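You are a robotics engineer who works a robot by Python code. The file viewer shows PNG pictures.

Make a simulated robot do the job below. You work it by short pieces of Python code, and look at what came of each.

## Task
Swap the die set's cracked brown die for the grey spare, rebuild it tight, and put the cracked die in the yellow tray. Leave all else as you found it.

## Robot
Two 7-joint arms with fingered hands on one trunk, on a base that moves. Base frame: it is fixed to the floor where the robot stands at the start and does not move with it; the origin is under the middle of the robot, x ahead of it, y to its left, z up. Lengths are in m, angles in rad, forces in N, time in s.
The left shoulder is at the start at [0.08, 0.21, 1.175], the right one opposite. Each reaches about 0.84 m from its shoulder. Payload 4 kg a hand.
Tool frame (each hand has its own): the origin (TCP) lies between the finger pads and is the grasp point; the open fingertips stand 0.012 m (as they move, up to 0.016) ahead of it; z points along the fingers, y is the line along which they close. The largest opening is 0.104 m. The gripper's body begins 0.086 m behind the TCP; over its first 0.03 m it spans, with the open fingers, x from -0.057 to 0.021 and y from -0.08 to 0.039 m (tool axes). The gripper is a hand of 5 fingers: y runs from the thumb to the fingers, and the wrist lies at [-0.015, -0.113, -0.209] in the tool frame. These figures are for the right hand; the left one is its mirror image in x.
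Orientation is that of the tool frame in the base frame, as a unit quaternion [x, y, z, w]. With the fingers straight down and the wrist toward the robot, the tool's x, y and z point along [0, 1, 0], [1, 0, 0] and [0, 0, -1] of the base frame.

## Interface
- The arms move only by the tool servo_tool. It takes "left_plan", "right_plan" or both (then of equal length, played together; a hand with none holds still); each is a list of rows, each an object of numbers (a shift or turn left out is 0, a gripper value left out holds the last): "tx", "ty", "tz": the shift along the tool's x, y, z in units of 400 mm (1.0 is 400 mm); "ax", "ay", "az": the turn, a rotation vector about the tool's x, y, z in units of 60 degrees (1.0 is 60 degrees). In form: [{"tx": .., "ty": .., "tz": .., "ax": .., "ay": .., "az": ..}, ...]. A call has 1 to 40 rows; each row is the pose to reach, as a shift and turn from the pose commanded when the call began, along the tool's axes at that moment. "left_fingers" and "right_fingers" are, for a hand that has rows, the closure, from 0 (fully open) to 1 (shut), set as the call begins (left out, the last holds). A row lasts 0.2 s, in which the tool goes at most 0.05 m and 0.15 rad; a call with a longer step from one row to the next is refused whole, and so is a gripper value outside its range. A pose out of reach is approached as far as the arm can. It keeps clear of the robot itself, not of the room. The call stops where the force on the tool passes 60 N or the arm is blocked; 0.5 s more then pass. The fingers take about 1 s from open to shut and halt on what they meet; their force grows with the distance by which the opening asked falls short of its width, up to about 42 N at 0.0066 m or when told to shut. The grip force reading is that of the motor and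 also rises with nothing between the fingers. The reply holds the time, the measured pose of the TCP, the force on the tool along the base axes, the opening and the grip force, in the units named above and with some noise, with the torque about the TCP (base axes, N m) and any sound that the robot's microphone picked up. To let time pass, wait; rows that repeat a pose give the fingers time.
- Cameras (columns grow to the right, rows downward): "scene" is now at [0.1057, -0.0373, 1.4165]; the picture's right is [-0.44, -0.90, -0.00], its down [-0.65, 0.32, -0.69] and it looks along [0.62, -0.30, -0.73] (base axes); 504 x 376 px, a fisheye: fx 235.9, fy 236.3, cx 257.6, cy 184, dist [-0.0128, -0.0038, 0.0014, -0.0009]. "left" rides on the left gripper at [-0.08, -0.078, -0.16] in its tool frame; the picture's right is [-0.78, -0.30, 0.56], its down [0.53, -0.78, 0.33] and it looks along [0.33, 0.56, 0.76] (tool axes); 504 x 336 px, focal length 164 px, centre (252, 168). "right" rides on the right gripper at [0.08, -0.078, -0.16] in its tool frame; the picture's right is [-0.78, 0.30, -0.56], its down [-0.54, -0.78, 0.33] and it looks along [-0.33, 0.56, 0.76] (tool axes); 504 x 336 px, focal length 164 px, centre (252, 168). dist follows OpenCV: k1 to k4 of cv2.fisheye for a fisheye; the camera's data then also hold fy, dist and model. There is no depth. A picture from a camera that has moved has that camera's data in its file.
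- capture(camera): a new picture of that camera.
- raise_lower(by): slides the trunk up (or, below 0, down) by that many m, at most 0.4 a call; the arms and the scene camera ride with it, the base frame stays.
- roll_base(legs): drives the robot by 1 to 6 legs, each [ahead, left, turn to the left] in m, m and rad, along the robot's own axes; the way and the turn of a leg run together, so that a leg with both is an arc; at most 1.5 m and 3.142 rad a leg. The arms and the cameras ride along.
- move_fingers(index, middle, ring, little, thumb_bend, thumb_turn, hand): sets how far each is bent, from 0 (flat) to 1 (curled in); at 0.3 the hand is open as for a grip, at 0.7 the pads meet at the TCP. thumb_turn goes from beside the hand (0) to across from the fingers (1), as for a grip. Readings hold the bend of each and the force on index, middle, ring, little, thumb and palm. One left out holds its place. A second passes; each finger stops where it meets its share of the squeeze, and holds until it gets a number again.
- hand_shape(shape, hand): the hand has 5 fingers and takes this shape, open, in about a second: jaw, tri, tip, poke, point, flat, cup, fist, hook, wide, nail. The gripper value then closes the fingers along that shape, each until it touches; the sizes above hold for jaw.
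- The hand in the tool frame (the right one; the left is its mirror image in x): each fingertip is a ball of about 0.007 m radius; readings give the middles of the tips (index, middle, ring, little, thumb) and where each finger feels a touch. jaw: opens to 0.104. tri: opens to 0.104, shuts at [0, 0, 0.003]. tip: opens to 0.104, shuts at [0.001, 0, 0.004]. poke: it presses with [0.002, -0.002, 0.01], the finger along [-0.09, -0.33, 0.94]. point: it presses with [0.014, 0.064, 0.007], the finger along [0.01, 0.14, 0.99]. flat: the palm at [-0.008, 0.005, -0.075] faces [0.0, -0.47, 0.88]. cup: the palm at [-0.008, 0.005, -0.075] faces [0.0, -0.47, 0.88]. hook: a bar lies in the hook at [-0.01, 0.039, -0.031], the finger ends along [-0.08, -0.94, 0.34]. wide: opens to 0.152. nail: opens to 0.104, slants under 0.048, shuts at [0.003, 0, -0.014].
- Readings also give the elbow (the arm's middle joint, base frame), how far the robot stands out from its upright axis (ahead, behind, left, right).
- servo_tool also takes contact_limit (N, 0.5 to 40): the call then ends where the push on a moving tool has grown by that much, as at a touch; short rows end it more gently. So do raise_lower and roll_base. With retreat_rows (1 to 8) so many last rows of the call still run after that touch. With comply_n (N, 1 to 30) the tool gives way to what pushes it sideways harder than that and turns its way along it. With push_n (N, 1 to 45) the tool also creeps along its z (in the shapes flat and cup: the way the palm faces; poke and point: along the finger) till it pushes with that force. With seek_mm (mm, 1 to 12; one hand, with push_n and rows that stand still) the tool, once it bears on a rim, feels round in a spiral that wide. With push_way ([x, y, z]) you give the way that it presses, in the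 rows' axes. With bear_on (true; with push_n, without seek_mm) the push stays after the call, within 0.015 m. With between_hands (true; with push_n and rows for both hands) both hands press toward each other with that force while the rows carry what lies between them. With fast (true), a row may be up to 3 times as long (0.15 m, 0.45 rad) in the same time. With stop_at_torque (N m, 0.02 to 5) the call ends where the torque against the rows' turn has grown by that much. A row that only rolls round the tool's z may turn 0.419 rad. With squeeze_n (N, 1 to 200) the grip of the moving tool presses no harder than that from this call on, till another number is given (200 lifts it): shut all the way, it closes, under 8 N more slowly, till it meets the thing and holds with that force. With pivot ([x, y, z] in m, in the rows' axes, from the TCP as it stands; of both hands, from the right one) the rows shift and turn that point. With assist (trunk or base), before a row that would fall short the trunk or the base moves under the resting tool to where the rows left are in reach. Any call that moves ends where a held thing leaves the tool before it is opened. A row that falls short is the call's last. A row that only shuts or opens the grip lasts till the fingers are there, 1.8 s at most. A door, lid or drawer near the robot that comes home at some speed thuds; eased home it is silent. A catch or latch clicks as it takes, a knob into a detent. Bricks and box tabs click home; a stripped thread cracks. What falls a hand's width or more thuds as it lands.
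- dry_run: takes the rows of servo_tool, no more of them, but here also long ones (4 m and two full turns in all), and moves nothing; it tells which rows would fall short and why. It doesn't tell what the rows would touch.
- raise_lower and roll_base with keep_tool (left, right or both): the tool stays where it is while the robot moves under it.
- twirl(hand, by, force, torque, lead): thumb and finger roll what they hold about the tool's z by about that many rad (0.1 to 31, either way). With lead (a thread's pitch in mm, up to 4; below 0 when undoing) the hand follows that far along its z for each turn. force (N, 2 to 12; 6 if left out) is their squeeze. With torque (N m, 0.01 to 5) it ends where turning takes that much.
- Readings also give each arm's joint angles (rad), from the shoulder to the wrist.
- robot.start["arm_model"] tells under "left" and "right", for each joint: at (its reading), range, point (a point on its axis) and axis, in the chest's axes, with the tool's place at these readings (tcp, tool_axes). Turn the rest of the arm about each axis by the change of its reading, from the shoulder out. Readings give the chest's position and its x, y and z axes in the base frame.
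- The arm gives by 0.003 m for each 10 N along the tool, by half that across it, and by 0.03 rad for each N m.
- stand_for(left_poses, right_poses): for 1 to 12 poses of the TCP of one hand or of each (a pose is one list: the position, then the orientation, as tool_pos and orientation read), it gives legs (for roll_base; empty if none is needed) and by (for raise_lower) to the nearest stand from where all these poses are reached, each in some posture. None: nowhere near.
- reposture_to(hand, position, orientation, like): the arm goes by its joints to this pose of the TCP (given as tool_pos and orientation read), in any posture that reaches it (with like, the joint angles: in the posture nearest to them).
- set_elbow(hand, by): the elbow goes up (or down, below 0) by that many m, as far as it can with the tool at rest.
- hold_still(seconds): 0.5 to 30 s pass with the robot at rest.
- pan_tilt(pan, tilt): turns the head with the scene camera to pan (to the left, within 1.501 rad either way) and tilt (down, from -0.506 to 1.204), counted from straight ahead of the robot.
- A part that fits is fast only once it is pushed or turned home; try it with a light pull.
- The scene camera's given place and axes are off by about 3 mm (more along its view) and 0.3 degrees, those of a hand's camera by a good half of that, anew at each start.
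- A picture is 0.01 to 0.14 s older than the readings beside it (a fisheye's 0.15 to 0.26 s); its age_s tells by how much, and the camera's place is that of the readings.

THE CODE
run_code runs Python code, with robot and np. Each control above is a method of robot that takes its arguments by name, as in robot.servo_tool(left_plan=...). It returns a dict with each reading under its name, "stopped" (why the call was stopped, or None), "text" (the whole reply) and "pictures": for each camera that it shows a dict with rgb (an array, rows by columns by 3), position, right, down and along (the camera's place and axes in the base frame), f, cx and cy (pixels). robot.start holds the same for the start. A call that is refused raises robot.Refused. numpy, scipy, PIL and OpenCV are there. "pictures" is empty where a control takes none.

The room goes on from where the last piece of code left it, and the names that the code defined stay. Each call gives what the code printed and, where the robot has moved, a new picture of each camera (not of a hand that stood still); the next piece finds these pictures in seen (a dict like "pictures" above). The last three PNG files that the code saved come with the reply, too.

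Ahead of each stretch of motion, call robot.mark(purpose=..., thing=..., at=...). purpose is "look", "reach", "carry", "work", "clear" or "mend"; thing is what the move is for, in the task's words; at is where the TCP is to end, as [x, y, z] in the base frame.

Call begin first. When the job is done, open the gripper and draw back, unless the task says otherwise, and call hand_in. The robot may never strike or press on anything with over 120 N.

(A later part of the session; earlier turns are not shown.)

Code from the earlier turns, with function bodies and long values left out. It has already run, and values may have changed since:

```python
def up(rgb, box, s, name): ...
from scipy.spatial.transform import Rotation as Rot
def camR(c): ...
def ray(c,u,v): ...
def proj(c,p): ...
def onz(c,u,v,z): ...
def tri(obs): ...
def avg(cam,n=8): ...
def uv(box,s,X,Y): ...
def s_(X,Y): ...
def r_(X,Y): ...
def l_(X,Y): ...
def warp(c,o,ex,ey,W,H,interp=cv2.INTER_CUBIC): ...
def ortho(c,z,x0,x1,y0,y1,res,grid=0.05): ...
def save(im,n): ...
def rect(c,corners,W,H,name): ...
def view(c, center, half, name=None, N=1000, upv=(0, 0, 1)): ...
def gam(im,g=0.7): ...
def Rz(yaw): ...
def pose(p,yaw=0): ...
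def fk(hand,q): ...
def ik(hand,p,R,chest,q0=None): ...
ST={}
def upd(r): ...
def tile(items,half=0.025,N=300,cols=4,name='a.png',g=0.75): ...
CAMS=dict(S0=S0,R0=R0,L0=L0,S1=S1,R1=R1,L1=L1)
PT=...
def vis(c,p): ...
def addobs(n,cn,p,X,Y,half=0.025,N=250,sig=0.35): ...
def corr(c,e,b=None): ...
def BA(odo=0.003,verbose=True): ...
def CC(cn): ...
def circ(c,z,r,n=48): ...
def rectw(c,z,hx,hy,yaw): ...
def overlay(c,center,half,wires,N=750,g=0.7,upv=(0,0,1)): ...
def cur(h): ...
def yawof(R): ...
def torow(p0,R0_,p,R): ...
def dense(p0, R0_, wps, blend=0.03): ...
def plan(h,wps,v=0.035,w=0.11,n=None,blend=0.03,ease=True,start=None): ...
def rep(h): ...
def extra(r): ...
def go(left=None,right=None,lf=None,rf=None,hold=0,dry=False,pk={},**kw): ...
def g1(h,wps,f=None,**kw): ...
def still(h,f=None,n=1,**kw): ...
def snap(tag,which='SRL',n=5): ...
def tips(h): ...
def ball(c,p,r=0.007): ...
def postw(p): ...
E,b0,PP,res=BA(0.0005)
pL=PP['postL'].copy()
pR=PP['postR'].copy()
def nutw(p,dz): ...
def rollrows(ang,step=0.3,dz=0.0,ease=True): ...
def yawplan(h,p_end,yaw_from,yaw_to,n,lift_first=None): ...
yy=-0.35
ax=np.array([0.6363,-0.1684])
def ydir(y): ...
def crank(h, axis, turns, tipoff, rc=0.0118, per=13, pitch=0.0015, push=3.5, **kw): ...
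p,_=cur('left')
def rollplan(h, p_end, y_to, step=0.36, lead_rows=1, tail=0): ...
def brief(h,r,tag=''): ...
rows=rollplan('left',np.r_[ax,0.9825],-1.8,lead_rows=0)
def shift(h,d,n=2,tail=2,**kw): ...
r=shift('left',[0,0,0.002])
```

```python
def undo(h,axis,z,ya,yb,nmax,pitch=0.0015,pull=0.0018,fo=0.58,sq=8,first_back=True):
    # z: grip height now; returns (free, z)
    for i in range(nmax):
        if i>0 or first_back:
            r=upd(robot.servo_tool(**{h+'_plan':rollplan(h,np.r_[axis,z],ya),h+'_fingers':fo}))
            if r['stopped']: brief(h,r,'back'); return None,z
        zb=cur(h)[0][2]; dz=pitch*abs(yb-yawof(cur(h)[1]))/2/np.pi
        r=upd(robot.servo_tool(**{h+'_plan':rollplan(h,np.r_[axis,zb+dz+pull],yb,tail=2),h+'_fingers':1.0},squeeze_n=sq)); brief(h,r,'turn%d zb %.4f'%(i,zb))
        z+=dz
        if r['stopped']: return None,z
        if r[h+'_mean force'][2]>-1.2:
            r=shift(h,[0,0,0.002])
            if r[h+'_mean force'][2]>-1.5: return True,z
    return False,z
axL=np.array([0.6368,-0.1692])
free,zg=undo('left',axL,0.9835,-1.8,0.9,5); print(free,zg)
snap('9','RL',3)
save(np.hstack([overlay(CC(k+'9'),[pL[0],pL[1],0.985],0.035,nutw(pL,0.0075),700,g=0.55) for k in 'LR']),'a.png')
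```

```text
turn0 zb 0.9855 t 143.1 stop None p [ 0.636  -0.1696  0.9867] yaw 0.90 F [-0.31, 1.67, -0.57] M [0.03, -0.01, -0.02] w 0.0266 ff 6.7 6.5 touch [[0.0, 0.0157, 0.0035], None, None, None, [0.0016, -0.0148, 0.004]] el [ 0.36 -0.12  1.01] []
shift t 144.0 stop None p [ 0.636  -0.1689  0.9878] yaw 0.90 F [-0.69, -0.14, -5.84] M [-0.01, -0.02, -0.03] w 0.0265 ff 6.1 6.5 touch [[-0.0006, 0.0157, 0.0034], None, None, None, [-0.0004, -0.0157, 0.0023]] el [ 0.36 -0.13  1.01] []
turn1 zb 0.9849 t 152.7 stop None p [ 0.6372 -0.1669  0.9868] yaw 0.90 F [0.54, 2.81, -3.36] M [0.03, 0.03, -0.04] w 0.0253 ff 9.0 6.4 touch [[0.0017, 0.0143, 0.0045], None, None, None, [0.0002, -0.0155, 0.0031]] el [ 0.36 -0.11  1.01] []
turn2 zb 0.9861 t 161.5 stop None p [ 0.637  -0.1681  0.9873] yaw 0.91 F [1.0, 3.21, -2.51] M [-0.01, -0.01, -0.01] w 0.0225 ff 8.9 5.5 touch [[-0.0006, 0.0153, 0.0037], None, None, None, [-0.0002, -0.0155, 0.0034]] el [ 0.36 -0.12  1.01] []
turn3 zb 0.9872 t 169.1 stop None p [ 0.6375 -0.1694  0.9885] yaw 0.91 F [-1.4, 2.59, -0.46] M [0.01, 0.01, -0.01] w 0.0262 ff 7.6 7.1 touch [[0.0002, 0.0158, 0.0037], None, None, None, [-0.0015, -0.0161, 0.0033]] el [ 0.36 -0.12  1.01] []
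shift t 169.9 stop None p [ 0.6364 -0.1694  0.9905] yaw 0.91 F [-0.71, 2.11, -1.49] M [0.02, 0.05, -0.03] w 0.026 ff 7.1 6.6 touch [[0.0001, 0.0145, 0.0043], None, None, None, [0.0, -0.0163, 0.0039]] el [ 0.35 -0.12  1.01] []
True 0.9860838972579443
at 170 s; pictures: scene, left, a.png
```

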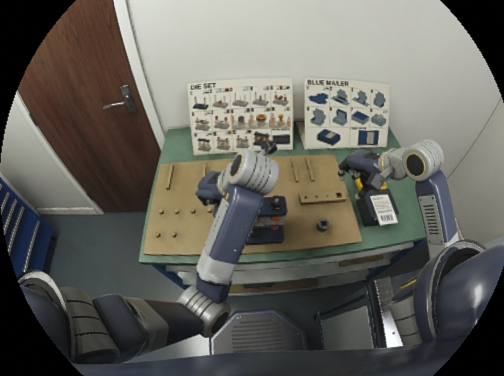

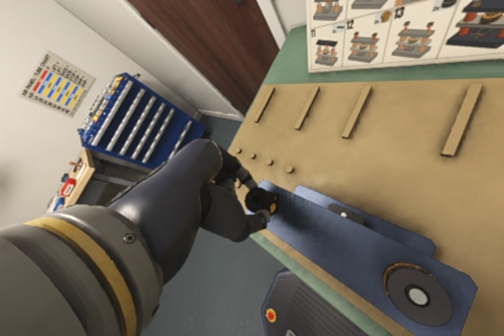

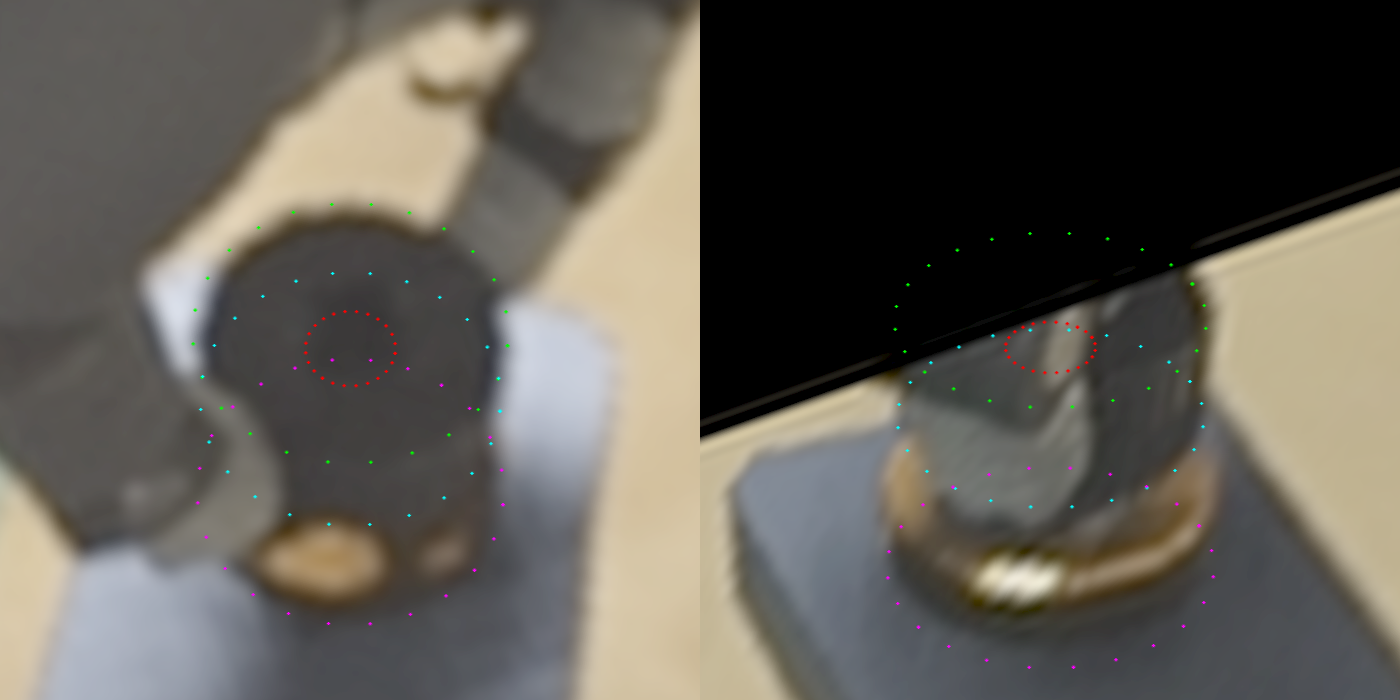

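```python
spotNL=np.array([0.592,-0.015])
robot.mark(purpose='carry',thing='left nut',at=[0.592,-0.015,0.83])
p,R=cur('left'); print('left nut came off at',p,yawof(R))
r=g1('left',[(p+[0,0.0004,0.016],R)],pk=dict(v=0.006),contact_limit=6)
if not r['stopped'] and ST['left_gripper_width']>0.02:
    snap('10','RL',3)
    p,R=cur('left')
    r=g1('left',[(p+[0,0.01,0.02],0.8),([0.60,-0.04,1.0],0.0),(np.r_[spotNL,0.93],-0.3),(np.r_[spotNL,0.842],-0.3)],pk=dict(blend=0.04))
    save(np.hstack([overlay(CC(k+'10'),[pL[0],pL[1],0.985],0.035,nutw(pL,0.0255),700,g=0.55) for k in 'LR']),'a.png')
```

```text
left nut came off at [ 0.6364 -0.1694  0.9905] 0.9089588932278819
STOP: None | ['left_touch: [[0.0005, 0.0137, 0.0035], -, -, -, [-0.0008, -0.016, 0.0032]]', "left joints allow a turn about the tool's z of: [4.887, -2.269]"]
left t 171.4 p [ 0.6384 -0.1706  1.0067] yaw 0.909 tilt [ 0.005 -0.004] F [0.8, 0.1, -0.5] M [-0.03, -0.01, -0.02] w 0.0258 gf 7.5 ff [6.9, 0.1, 0.0, 0.1, 7.2, 0.1] elbow [0.3449, -0.1539, 1.0216] q [-1.014, 0.606, 0.435, 1.679, -0.995, -1.96, 1.018]
STOP: None | ['left_touch: [[-0.0003, 0.014, 0.0039], -, -, -, [-0.0004, -0.0166, 0.0034]]', "left joints allow a turn about the tool's z of: [1.222, -4.014]"]
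left t 175.2 p [ 0.5908 -0.0132  0.8433] yaw -0.299 tilt [-0.005  0.004] F [-0.3, -0.2, -0.6] M [0.0, 0.0, -0.03] w 0.0252 gf 8.4 ff [7.2, 0.0, 0.0, 0.0, 7.3, 0.1] elbow [0.19, 0.034, 0.9914] q [-0.716, -0.269, 0.764, 1.911, 0.384, -1.101, -0.335]
at 175 s; pictures: scene, left, a.png
```

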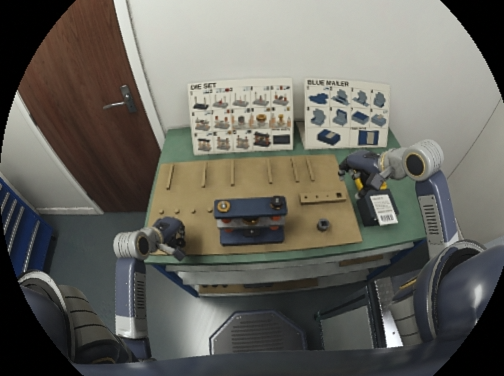

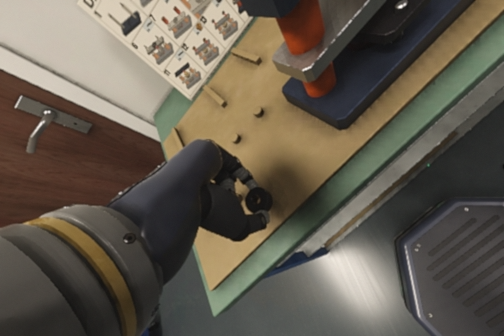

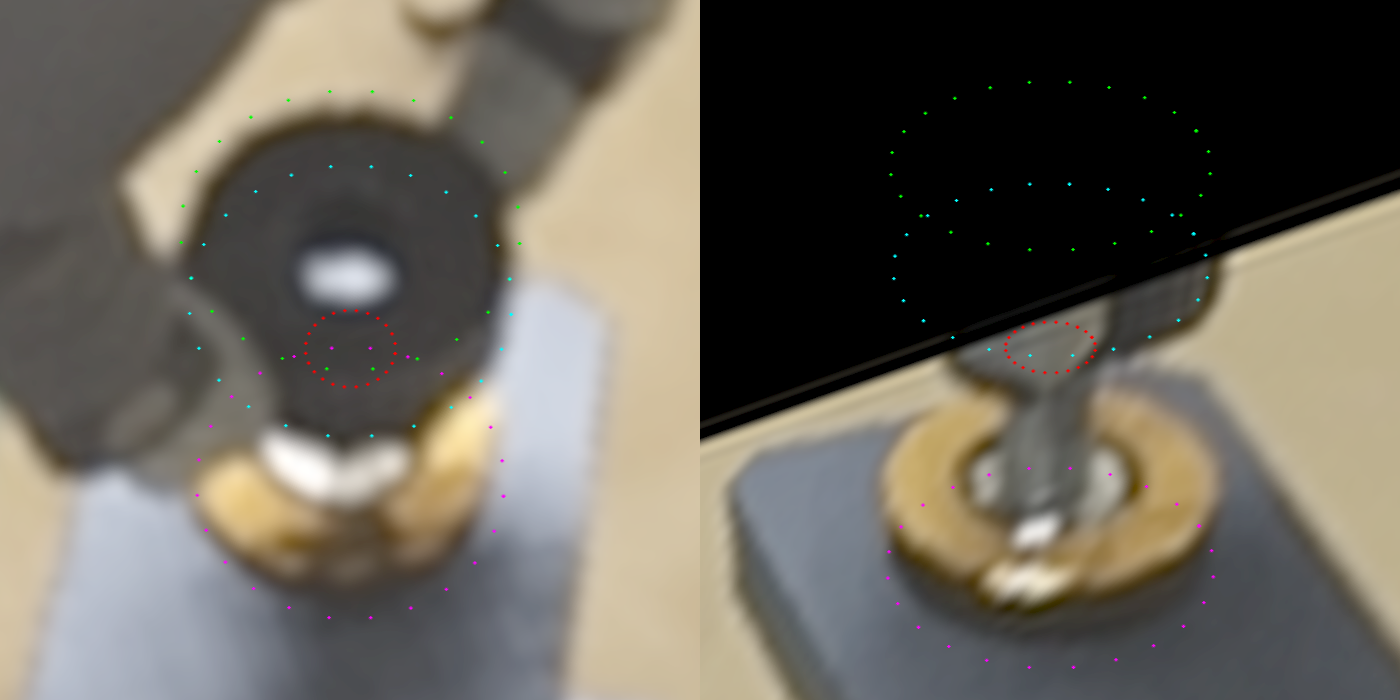

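```python
r=g1('left',[(np.r_[spotNL,0.822],-0.3)],contact_limit=2.5,pk=dict(v=0.003,ease=False))
NL=cur('left'); print(ST['left_fingertips'])
snap('11','L',3)
save(overlay(CC('L11'),np.r_[spotNL,0.825],0.035,[circ(cur('left')[0],0.8175,0.0155),circ(cur('left')[0],0.8295,0.0155)],700,g=0.55),'a.png')
```

```text
STOP: stopped in row 8 (left hand): the force on the tool changed by as much as was asked; the commanded pose now lies on the row's line, as far along as the tool got | ['left_touch: [[0.0001, 0.0135, 0.0038], -, -, -, [-0.0009, -0.017, 0.0026]]', "left joints allow a turn about the tool's z of: [1.396, -4.014]", "stopped in row 8 (left hand): the force on the tool changed by as much as was asked; the commanded pose now lies on the row's line, as far along as the tool got"]
left t 177.4 p [ 0.5919 -0.0171  0.8268] yaw -0.299 tilt [ 0.004 -0.005] F [0.9, 0.1, 0.0] M [-0.01, 0.04, 0.02] w 0.0247 gf 8.3 ff [7.6, 0.0, 0.0, 0.0, 7.5, 0.0] elbow [0.1883, 0.0409, 0.9928] q [-0.71, -0.286, 0.737, 1.859, 0.396, -1.023, -0.337]
[[-0.0009, 0.0182, 0.0039], [0.0081, -0.003, -0.0581], [0.0251, -0.0037, -0.0664], [0.0368, -0.0046, -0.0713], [0.0002, -0.0223, 0.0035]]
at 177 s; pictures: scene, left, a.png
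```

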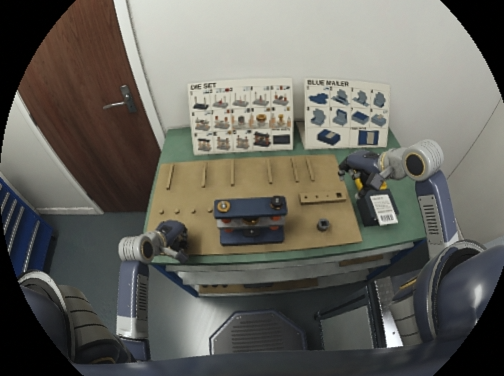

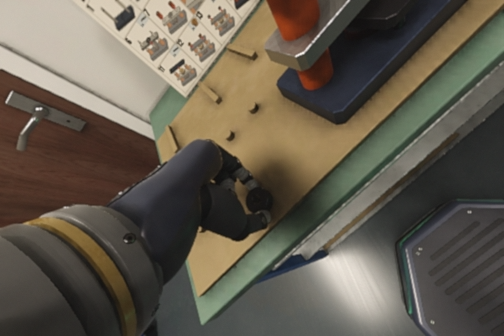

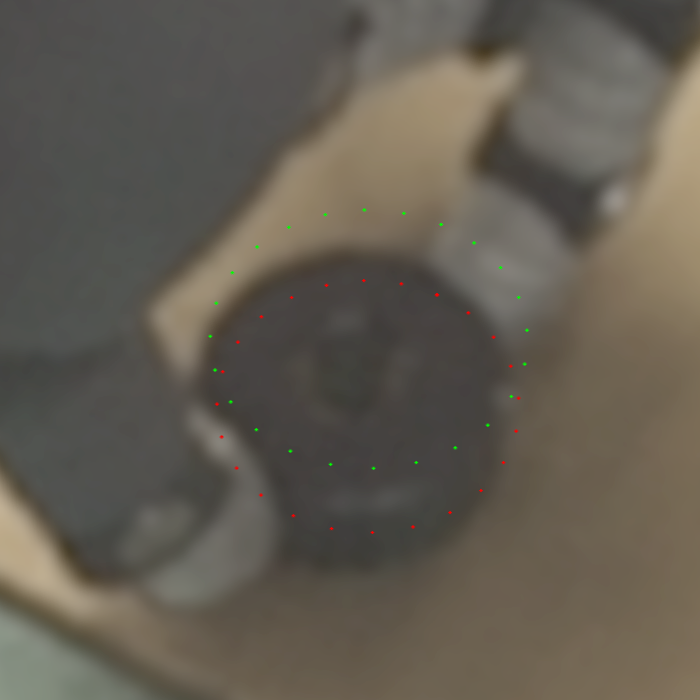

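```python
CMD={h:[*cur(h),1.0] for h in ('left','right')}
def cmd(h): return CMD[h][0].copy(),CMD[h][1]
def rowpose(p0,R0_,w):
    return p0+R0_.apply(np.array([w.get(k,0) for k in('tx','ty','tz')])*0.4), R0_*Rot.from_rotvec(np.array([w.get(k,0) for k in('ax','ay','az')])*np.pi/3)
def resync(h): CMD[h]=[*cur(h),1.0]
def sv(**kw):
    r=upd(robot.servo_tool(**kw))
    for h in ('left','right'):
        rows=kw.get(h+'_plan')
        if not rows: continue
        p0,R0_,v=CMD[h]; pm,Rm=cur(h); p,R=rowpose(p0,R0_,rows[-1]); F=np.array(r.get(h+'_mean force',r[h+'_force']))
        if r['stopped']:
            best=None; prev=(p0,R0_)
            for w in rows:
                nx=rowpose(p0,R0_,w)
                for t in np.linspace(0,1,21):
                    pp=prev[0]+(nx[0]-prev[0])*t; RR=prev[1]*Rot.from_rotvec((prev[1].inv()*nx[1]).as_rotvec()*t)
                    d=np.linalg.norm(pp-pm)+0.1*(RR.inv()*Rm).magnitude()
                    if best is None or d<best[0]: best=(d,pp,RR)
                prev=nx
            p,R=best[1:]; v+=0.5
        pe_=pm-F*[0.00015,0.00015,0.0003]*(np.linalg.norm(F)>2)
        if 'push_n' in kw: p[2]=pe_[2]
        if 'seek_mm' in kw or 'comply_n' in kw or np.linalg.norm(pe_-p)>0.006: p=pe_; R=Rm; v=1.0
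        else:
            v+=0.12; K=v/(v+1)*(1 if np.linalg.norm(F)<2.5 else 0.4); v*=1-K
            p=p+K*(pe_-p); R=R*Rot.from_rotvec(K*(R.inv()*Rm).as_rotvec())
        CMD[h]=[p,R,v]
    return r
def go(left=None,right=None,lf=None,rf=None,hold=0,lead=0,dry=False,pk={},**kw):
    a={}; pl={h:plan(h,w,start=cmd(h),**pk) for h,w in (('left',left),('right',right)) if w is not None}
    n=max(len(x) for x in pl.values())
    for h,w in (('left',left),('right',right)):
        if w is not None:
            rows=plan(h,w,start=cmd(h),**{**pk,'n':n}); a[h+'_plan']=[dict(tx=0.0)]*lead+rows+[rows[-1]]*hold
    if dry: print(n,robot.dry_run(**a)['text']); return
    if lf is not None: a['left_fingers']=float(lf)
    if rf is not None: a['right_fingers']=float(rf)
    r=sv(**a,**kw)
    for h in pl: brief(h,r,h)
    return r
def still(h,f=None,n=1,**kw):
    a={h+'_plan':[dict(tx=0.0)]*n}
    if f is not None: a[h+'_fingers']=float(f)
    r=sv(**a,**kw); brief(h,r,h); return r
def shift(h,d,n=2,tail=2,**kw):
    p0,R0_=cmd(h); rows=[torow(p0,R0_,p0+np.array(d)*(i+1)/n,R0_) for i in range(n)]
    r=sv(**{h+'_plan':rows+[rows[-1]]*tail},**kw); brief(h,r,'shift'); return r
def brief(h,r,tag=''):
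    p,R=cur(h); z=R.as_matrix()[:,2]
    oth=[l for l in r['text'].split('\n') if l.split(':')[0] not in robot.start and not any(s in l for s in('mean force','_touch','joints allow'))]
    print(tag,'t',ST['time_s'],'p',p,'cmd',CMD[h][0],'yaw %.3f'%yawof(R),'tilt',np.round(z[:2],3),'F',r.get(h+'_mean force',ST[h+'_force']),'M',ST[h+'_moment'],'w',ST[h+'_gripper_width'],'ff',ST[h+'_finger forces'],'touch',r.get(h+'_touch'),'el',np.round(ST[h+'_elbow'],2),oth if oth else '')
nutL_xy=(cur('left')[0]+cur('left')[1].apply([0,-0.0018,0]))[:2]; print(nutL_xy)
robot.mark(purpose='clear',thing='left nut',at=[0.592,-0.017,0.88])
r=still('left',f=0.55)
snap('12','L',3)
robot.mark(purpose='reach',thing='left washer',at=[0.6365,-0.169,0.971])
axL=np.array([0.6366,-0.1690]); yW=-0.3
p,_=cmd('left')
r=g1('left',[(p+[0,0,0.17],yW),(np.r_[axL,1.02],yW),(np.r_[axL,0.985],yW)],f=0.52,pk=dict(blend=[0.06,0.02]))
snap('13','RL',3)
def washw(p): return [circ(p,0.9854,0.0045),circ(p,0.969,0.017),circ(p,0.959,0.017),circ(p,0.969,0.0085)]
T=tips('left')
save(np.hstack([overlay(CC(k+'13'),[pL[0],pL[1],0.975],0.04,washw(pL)+[ball(CC(k+'13'),T[0]),ball(CC(k+'13'),T[4])],700,g=0.6) for k in 'LR']),'a.png')
save(overlay(CC('L12'),np.r_[nutL_xy,0.825],0.035,[circ(nutL_xy,0.815,0.0155),circ(nutL_xy,0.827,0.0155)],700,g=0.55),'b.png')
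```

```text
[ 0.5902 -0.0166]
left t 178.9 p [ 0.5917 -0.0156  0.826 ] cmd [ 0.5918 -0.0163  0.8264] yaw -0.299 tilt [ 0.004 -0.005] F [-0.11, -0.12, 0.24] M [0.01, 0.01, 0.03] w 0.0465 ff [0.1, 0.0, 0.0, 0.0, 0.0, 0.0] touch None el [0.19 0.04 0.99] 
left t 182.0 p [ 0.6348 -0.1677  0.983 ] cmd [ 0.6359 -0.1685  0.9842] yaw -0.305 tilt [-0.003  0.008] F [0.6, 0.7, 0.4] M [0.0, 0.02, 0.0] w 0.0494 ff [0.0, 0.0, 0.1, 0.1, 0.0, 0.1] touch None el [ 0.31 -0.09  0.99]
at 182 s; pictures: scene, left, a.png, b.png
```

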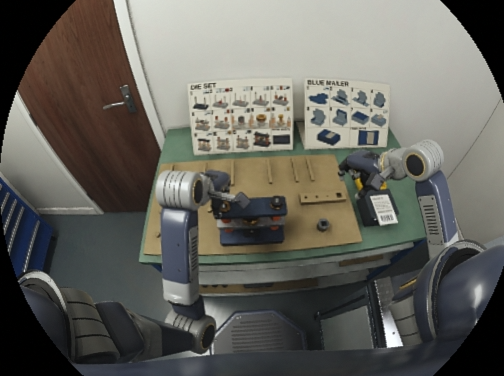

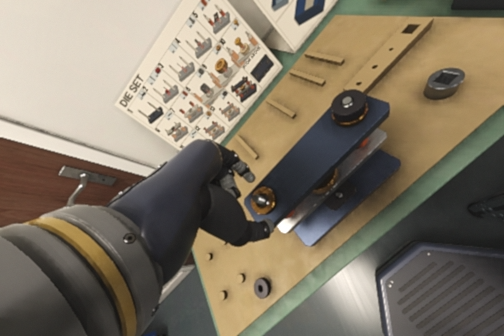

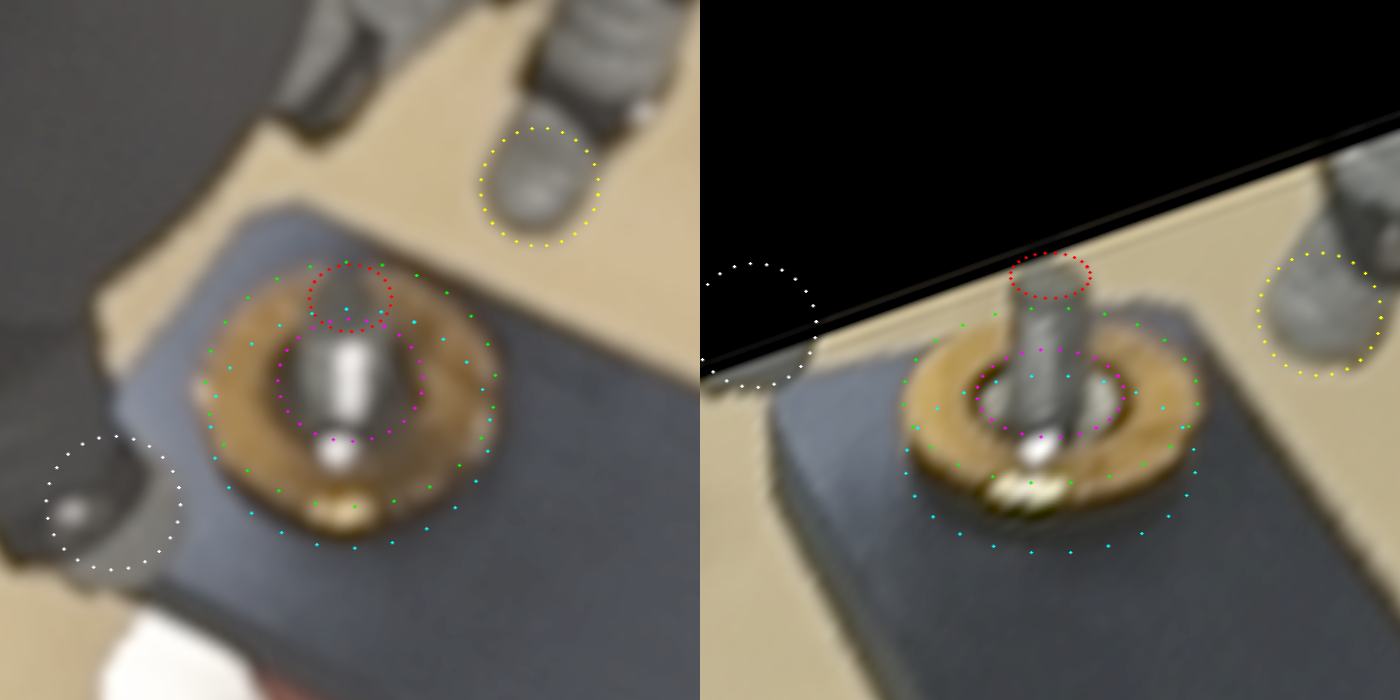

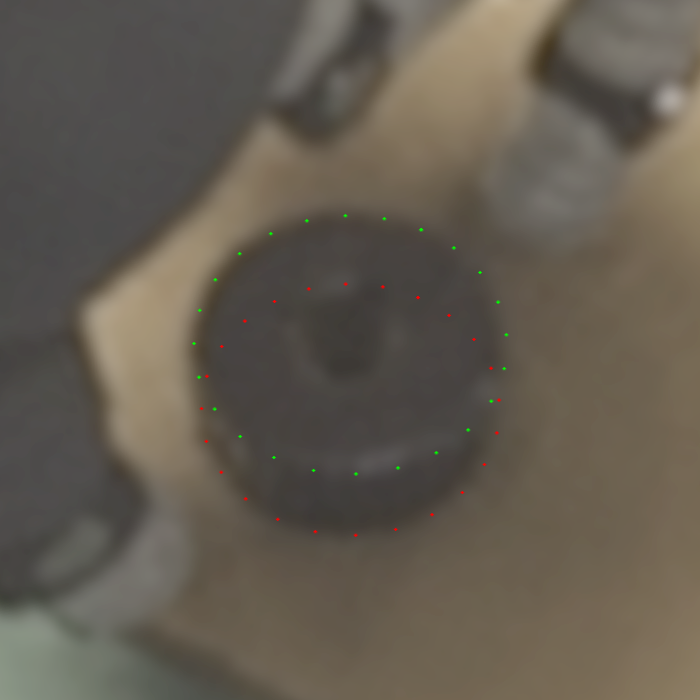

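```python
yW=-0.7
r=g1('left',[(np.r_[axL,0.976],yW)],f=0.575)
r=g1('left',[(np.r_[axL,0.964],yW)],contact_limit=2,pk=dict(v=0.002,ease=False))
print(ST['left_fingertips'])
```

```text
left t 183.5 p [ 0.6391 -0.1693  0.9744] cmd [ 0.6374 -0.1691  0.9755] yaw -0.699 tilt [-0.001  0.002] F [1.6, -0.4, 0.4] M [-0.02, -0.03, -0.01] w 0.0444 ff [0.0, 0.1, 0.0, 0.0, 0.0, 0.0] touch None el [ 0.33 -0.09  0.99] 
left t 184.9 p [ 0.6371 -0.1702  0.9717] cmd [ 0.6371 -0.1696  0.9717] yaw -0.700 tilt [0. 0.] F [-0.1, -0.6, 0.3] M [-0.01, 0.01, 0.02] w 0.0443 ff [0.0, 0.0, 0.1, 0.0, 0.1, 0.1] touch None el [ 0.32 -0.09  0.99] ["stopped in row 4 (left hand): the force on the tool changed by as much as was asked; the commanded pose now lies on the row's line, as far along as the tool got"]
[[0.0005, 0.0282, 0.0039], [0.009, -0.0034, -0.0479], [0.0247, -0.0077, -0.0542], [0.0356, -0.0081, -0.0629], [0.0003, -0.03, 0.0025]]
at 185 s; pictures: scene, left
```

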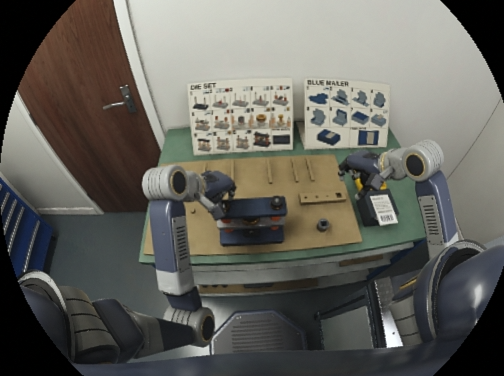

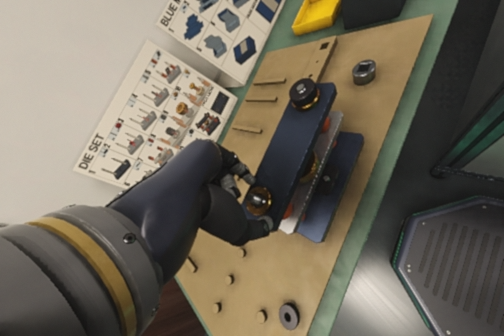

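```python
r=still('left',n=3,push_n=1.5)
r=still('left',f=1.0,squeeze_n=6)
snap('14','RL',3); T=tips('left'); print(ST['left_fingertips'])
def washw(p): return [circ(p,0.9854,0.0045),circ(p,0.967,0.0175),circ(p,0.959,0.0175),circ(p,0.967,0.0085)]
save(np.hstack([overlay(CC(k+'14'),[pL[0],pL[1],0.97],0.04,washw(pL)+[ball(CC(k+'14'),T[0]),ball(CC(k+'14'),T[4])],700,g=0.6) for k in 'LR']),'a.png')
```

```text
left t 185.8 p [ 0.6369 -0.1699  0.9713] cmd [ 0.637  -0.1697  0.9713] yaw -0.697 tilt [ 0.004 -0.   ] F [0.32, 0.3, 1.53] M [0.0, -0.02, 0.03] w 0.0452 ff [2.3, 0.1, 0.0, 0.0, 0.7, 0.1] touch [[-0.0026, 0.0323, 0.0116], None, None, None, [-0.0035, -0.0329, 0.0124]] el [ 0.32 -0.09  0.99] 
left t 186.6 p [ 0.6368 -0.1703  0.9715] cmd [ 0.637  -0.1698  0.9712] yaw -0.699 tilt [ 0.004 -0.   ] F [0.47, 0.01, 3.92] M [-0.02, -0.04, 0.02] w 0.0338 ff [2.6, 0.0, 0.0, 0.0, 2.2, 0.0] touch [[-0.0033, 0.0252, 0.0121], None, None, None, [-0.0027, -0.0274, 0.0106]] el [ 0.32 -0.09  0.99] 
[[0.0, 0.0229, 0.0041], [0.009, -0.0034, -0.0479], [0.0247, -0.0077, -0.0542], [0.0356, -0.0081, -0.0629], [0.0001, -0.0242, 0.003]]
at 187 s; pictures: scene, left, a.png
```

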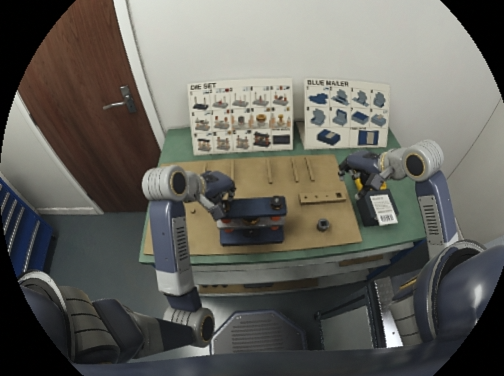

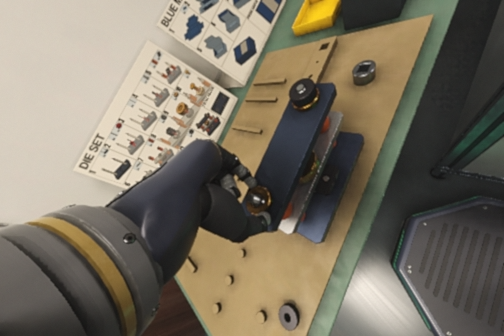

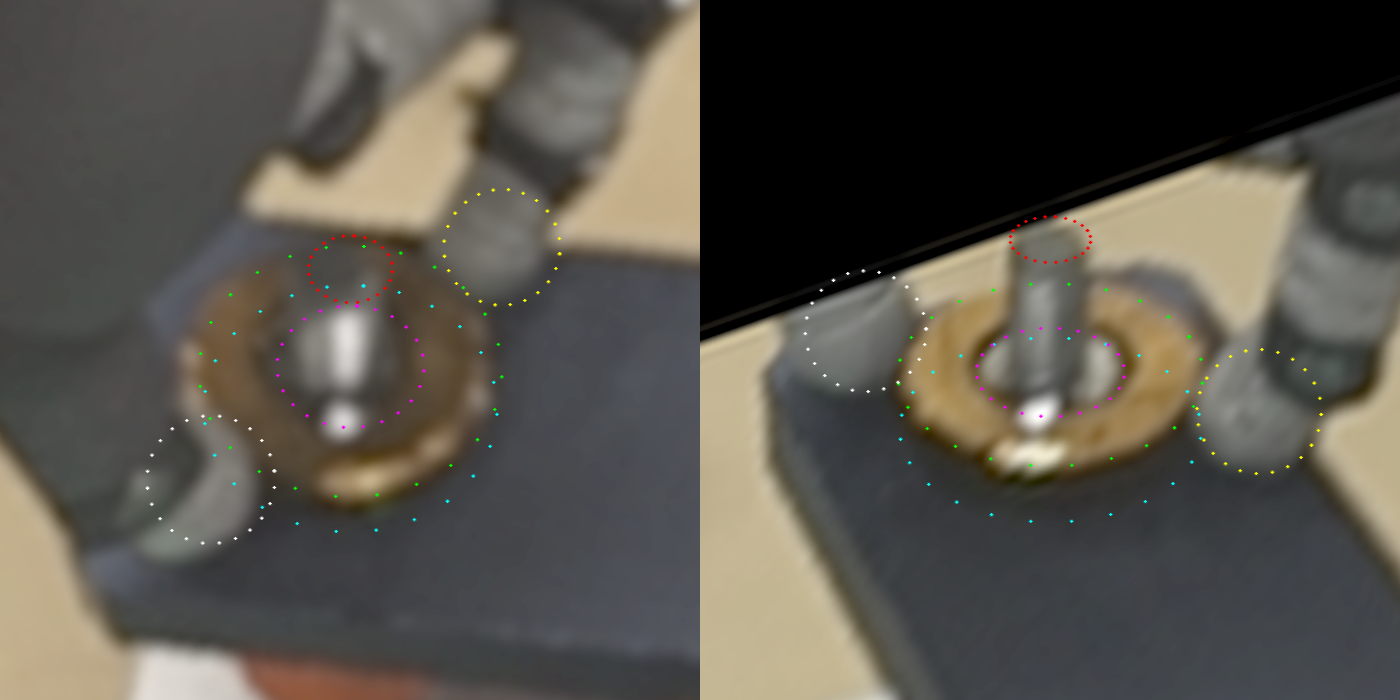

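```python
r=shift('left',[0,0,0.0008],n=1,tail=3,left_fingers=1.0,squeeze_n=7)
WL_grip=cur('left'); print(ST['left_fingertips'])
if min(ST['left_finger forces'][0],ST['left_finger forces'][4])>3:
    robot.mark(purpose='carry',thing='left washer',at=[0.605,-0.08,0.828])
    r=shift('left',[0,0,0.012],n=4,tail=0,contact_limit=5)
snap('15','RL',3); T=tips('left'); print(ST['left_fingertips'])
save(np.hstack([overlay(CC(k+'15'),[pL[0],pL[1],0.975],0.04,washw(pL)+[ball(CC(k+'15'),T[0]),ball(CC(k+'15'),T[4])],700,g=0.6) for k in 'LR']),'a.png')
```

```text
shift t 187.8 p [ 0.637  -0.1703  0.9714] cmd [ 0.637  -0.1699  0.9718] yaw -0.699 tilt [-0.001  0.002] F [-0.12, -0.29, 2.59] M [0.02, -0.01, 0.03] w 0.0273 ff [4.9, 0.1, 0.0, 0.0, 5.1, 0.0] touch [[-0.0013, 0.0164, 0.0034], None, None, None, [-0.0004, -0.0165, 0.0023]] el [ 0.32 -0.09  0.99] 
[[-0.0016, 0.0181, 0.0025], [0.0091, -0.0029, -0.0558], [0.0245, -0.006, -0.0635], [0.0362, -0.0081, -0.0693], [-0.0003, -0.0205, 0.0032]]
shift t 189.6 p [ 0.636  -0.1702  0.9814] cmd [ 0.6365 -0.17    0.9814] yaw -0.699 tilt [-0.003  0.001] F [-0.6, -0.4, 0.1] M [0.03, 0.01, 0.0] w 0.0087 ff [0.0, 0.1, 0.0, 0.0, 0.1, 0.0] touch None el [ 0.33 -0.09  0.99] ['stopped in row 4 (left hand): the held thing left the tool; the commanded pose is now the measured one']
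[[-0.0013, 0.0099, 0.0033], [0.0075, -0.0034, -0.0477], [0.0245, -0.0085, -0.0551], [0.0359, -0.0075, -0.0622], [-0.0001, -0.0125, 0.0032]]
at 190 s; pictures: scene, left, a.png
```

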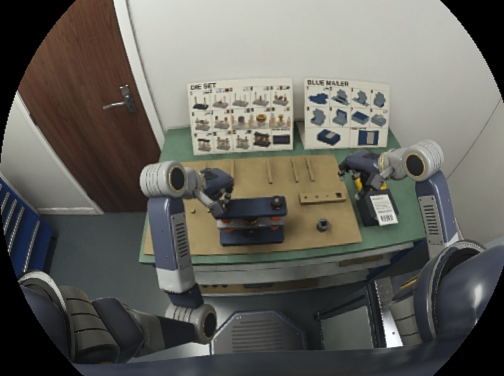

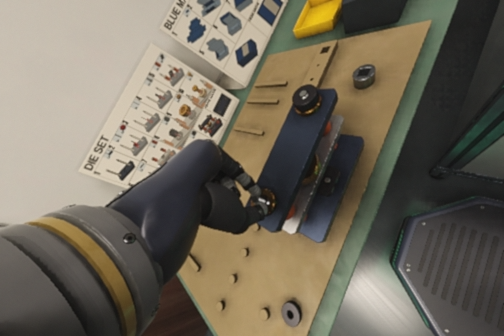

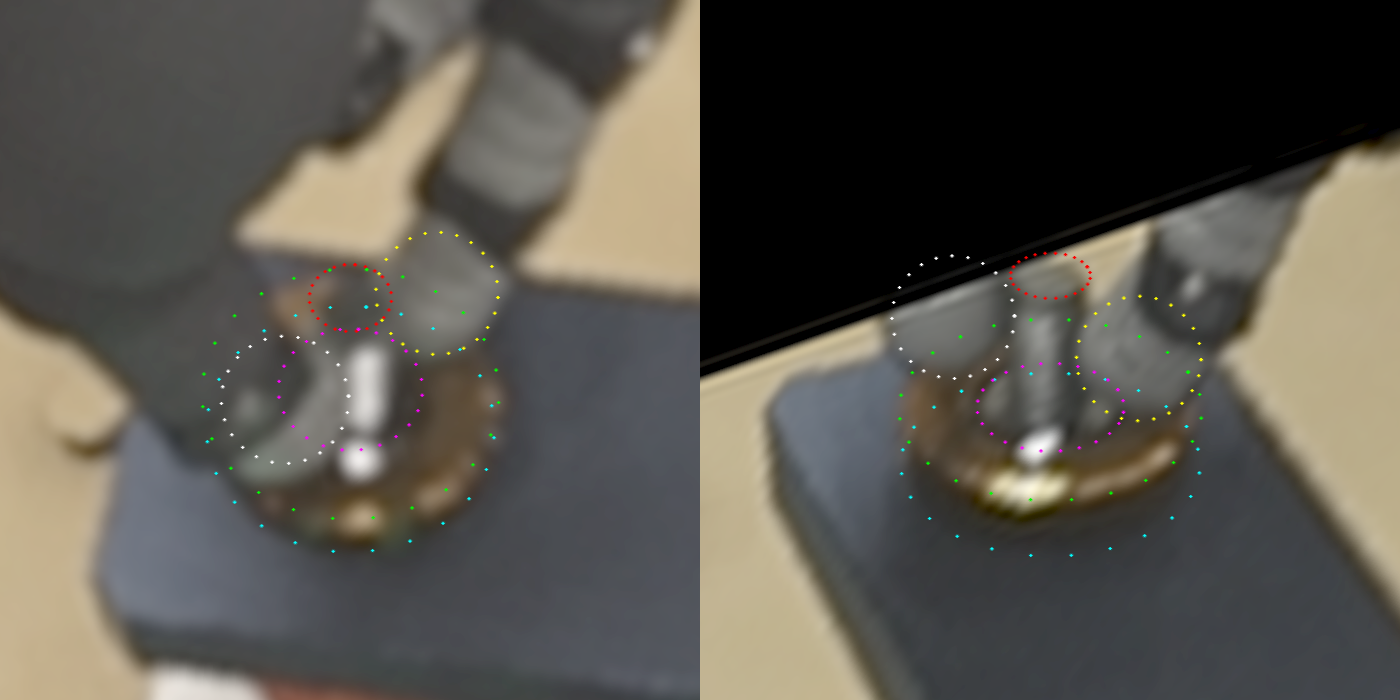

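```python
def visq(h,p,yaw,pts):
    R=Rz(yaw); c0=CAMS['R15' if h=='right' else 'L15']; pc,Rc=cur(h)
    c=dict(c0); M=R*Rc.inv(); c['position']=np.array(p)+M.apply(c0['position']-pc)
    for k in('right','down','along'): c[k]=M.apply(c0[k])
    return np.round(proj(c,np.array(pts))),c['position']
for p,y in (([0.64,-0.62,1.03],0.9),([0.66,-0.60,1.03],1.1),([0.66,-0.62,1.03],0.7)):
    print(p,y,visq('right',p,y,[pR,pL,[0.634,-0.24,0.9],[0.634,-0.24,1.02]]))
axR=np.array([0.6330,-0.3128])
p,_=cmd('left')
WL=[(p+[0,0,0.035],-0.75),(np.r_[axR,1.025],-1.7),(np.r_[axR,0.999],-1.95)]; WR=[([0.66,-0.62,1.03],0.95)]
go(left=WL,right=WR,dry=True)
```

```text
[0.64, -0.62, 1.03] 0.9 (array([[189.,  34.],
       [180., -19.],
       [175.,  46.],
       [189., -16.]]), array([ 0.529 , -0.6311,  1.1903]))
[0.66, -0.6, 1.03] 1.1 (array([[211.,  51.],
       [213.,   7.],
       [199.,  61.],
       [219.,   9.]]), array([ 0.5534, -0.6329,  1.1903]))
[0.66, -0.62, 1.03] 0.7 (array([[134.,  17.],
       [107., -57.],
       [123.,  32.],
       [119., -53.]]), array([ 0.549 , -0.6088,  1.1903]))
16 every row is in reach
left fingertips at the last pose, as now bent (base frame): [[0.629, -0.321, 0.995], [0.642, -0.312, 1.048], [0.659, -0.315, 1.055], [0.67, -0.318, 1.062], [0.638, -0.3, 0.997]]
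right fingertips at the last pose, as now bent (base frame): [[0.679, -0.593, 1.026], [0.666, -0.627, 1.077], [0.676, -0.64, 1.085], [0.685, -0.647, 1.092], [0.64, -0.647, 1.027]]
at 190 s; pictures: scene
```

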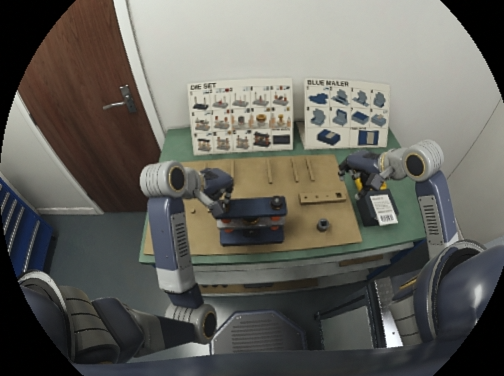

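```python
robot.mark(purpose='reach',thing='right nut of the die set',at=[float(axR[0]),float(axR[1]),0.9795])
WR=[([0.66,-0.60,1.03],1.2)]
r=go(left=WL,right=WR,lf=0.55,lead=1,pk=dict(blend=0.02))
snap('16','RL',3); T=tips('left')
save(np.hstack([overlay(CC(k+'16'),[pR[0],pR[1],0.98],0.04,nutw(pR,0)+[ball(CC(k+'16'),T[0]),ball(CC(k+'16'),T[4])],700,g=0.6) for k in 'LR']),'a.png')
for n in PP: PT[n]=list(PP[n])
items=[(CAMS[cn],PT[n],n+' '+cn) for n in ('postL','postR','h1','h2','hsq','spare') for cn in ('R16','L16')]
tile(items,half=0.02,N=250,cols=6,name='b.png')
```

```text
left t 194.7 p [ 0.6344 -0.3125  0.9991] cmd [ 0.6335 -0.3127  0.999 ] yaw -1.953 tilt [0.002 0.002] F [-0.3, 0.2, 0.2] M [-0.03, -0.02, 0.02] w 0.0458 ff [0.1, 0.1, 0.0, 0.0, 0.0, 0.0] touch None el [ 0.43 -0.15  1.06] 
right t 194.7 p [ 0.6617 -0.5999  1.0306] cmd [ 0.6609 -0.5999  1.0303] yaw 1.194 tilt [-0.006 -0.001] F [0.3, 0.6, -0.9] M [-0.01, -0.04, 0.0] w 0.0512 ff [0.0, 0.1, 0.0, 0.0, 0.1, 0.0] touch None el [ 0.35 -0.69  1.14]
at 195 s; pictures: scene, right, left, a.png, b.png
```

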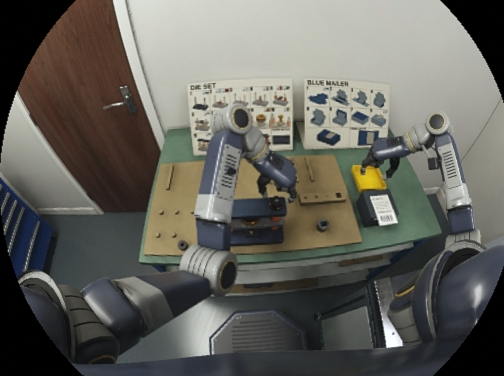

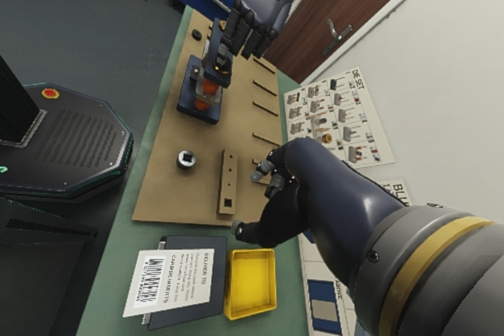

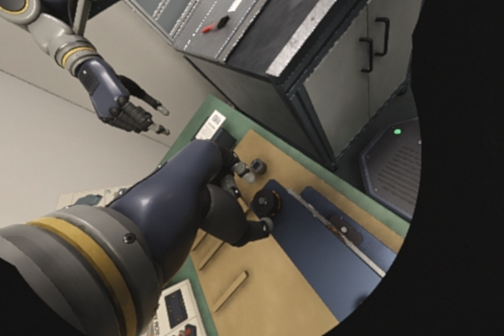

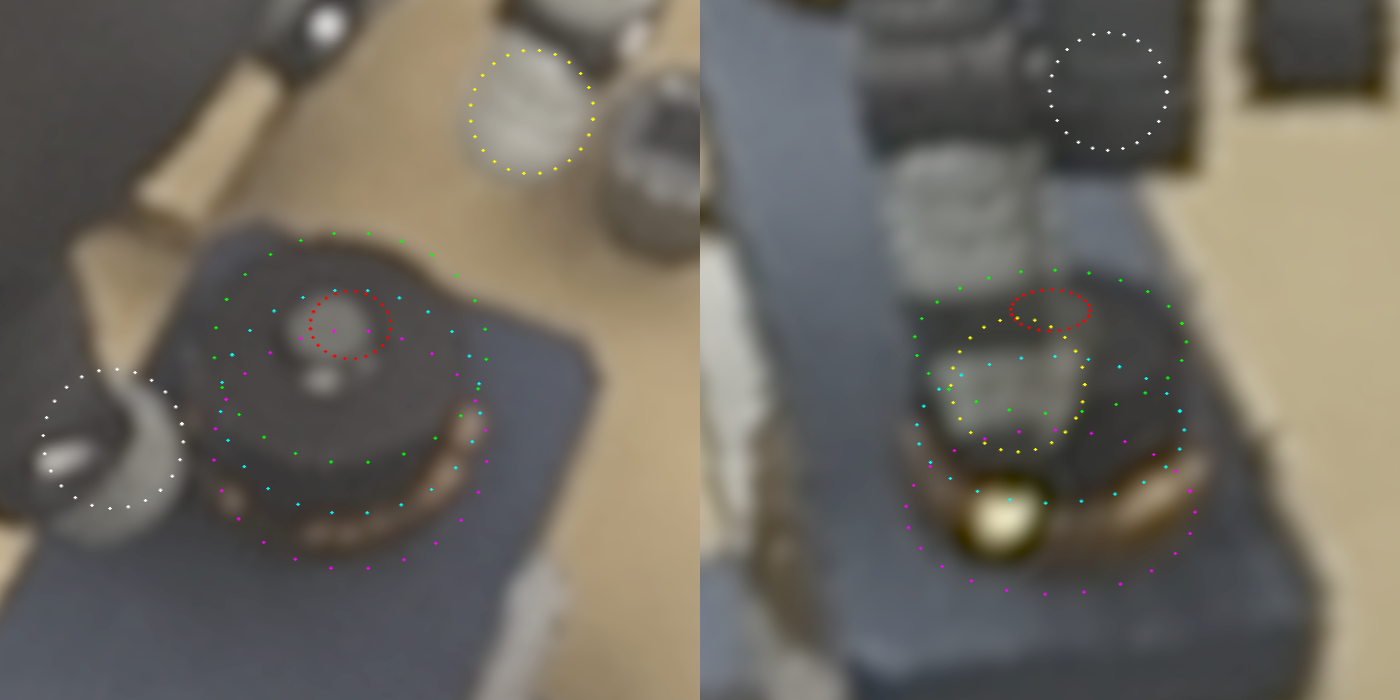

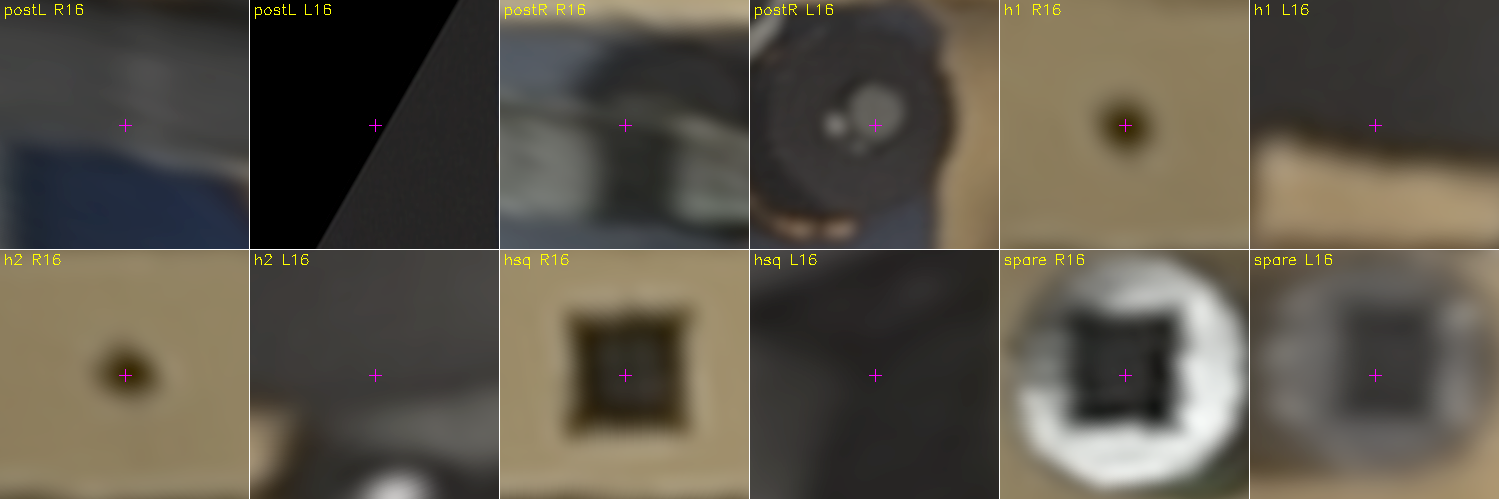

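```python
def rollplan(h,p_end,y_to,step=0.36,lead_rows=1,tail=0):
    p0,R0_=cmd(h); y0=yawof(R0_); ang=y_to-y0
    n=max(2,int(np.ceil(abs(ang)/step*1.22))); t=np.arange(1,n+1)/n; t=0.55*t+0.45*(3*t**2-2*t**3)
    tilt=(R0_*Rz(y0).inv()).as_rotvec(); rows=[dict(tx=0.0)]*lead_rows
    for x in t:
        rows.append(torow(p0,R0_,p0+(np.array(p_end)-p0)*x,Rot.from_rotvec(tilt*(1-x))*Rz(y0+ang*x)))
    return rows+[rows[-1]]*tail
def stroke(h,axis,z,ya,yb,pitch=0.0015,pull=0.0,fo=0.58,sq=8,back=True,step=0.36,**kw):
    if back:
        r=sv(**{h+'_plan':rollplan(h,np.r_[axis,z],ya),h+'_fingers':fo})
        if r['stopped']: brief(h,r,'back'); return r,z
    zb=cur(h)[0][2]; dz=pitch*(yb-yawof(cmd(h)[1]))/2/np.pi
    r=sv(**{h+'_plan':rollplan(h,np.r_[axis,(zb+cmd(h)[0][2])/2+dz+pull],yb,tail=2,step=step),h+'_fingers':1.0},squeeze_n=sq,**kw); brief(h,r,'turn zb %.4f'%zb)
    return r,z+dz
axR=np.array([0.6336,-0.3127])
r=g1('left',[(np.r_[axR,0.9795],-1.95)],contact_limit=6)
robot.mark(purpose='work',thing='right nut: undo',at=[float(axR[0]),float(axR[1]),0.989])
r=sv(left_plan=rollplan('left',np.r_[axR,0.9795],-1.7,step=0.08,tail=0),left_fingers=1.0,squeeze_n=14); brief('left',r,'break')
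r,zg=stroke('left',axR,0.9795,None,0.7,back=False,sq=10)
```

```text
left t 195.9 p [ 0.6337 -0.3123  0.9792] cmd [ 0.6336 -0.3126  0.9794] yaw -1.951 tilt [0.002 0.002] F [-0.3, -0.2, -0.3] M [0.01, 0.01, -0.02] w 0.0458 ff [0.0, 0.1, 0.0, 0.0, 0.1, 0.0] touch None el [ 0.43 -0.15  1.06] 
break t 198.3 p [ 0.6331 -0.3129  0.9807] cmd [ 0.6334 -0.3128  0.9799] yaw -1.703 tilt [-0.006  0.002] F [0.4, -1.5, -0.8] M [-0.04, 0.05, 0.0] w 0.0251 ff [13.0, 0.0, 0.1, 0.1, 11.9, 0.0] touch [[-0.0014, 0.0147, 0.0039], None, None, None, [-0.0002, -0.0159, 0.0028]] el [ 0.41 -0.14  1.04] 
turn zb 0.9807 t 200.8 p [ 0.6338 -0.3126  0.9813] cmd [ 0.6337 -0.3127  0.9812] yaw 0.704 tilt [0.001 0.002] F [-0.8, 0.46, -1.99] M [-0.02, 0.01, -0.06] w 0.027 ff [8.1, 0.0, 0.0, 0.0, 8.9, 0.1] touch [[0.0, 0.0145, 0.0033], None, None, None, [0.0001, -0.0164, 0.0028]] el [ 0.33 -0.2   1.05]
at 201 s; pictures: scene, left
```

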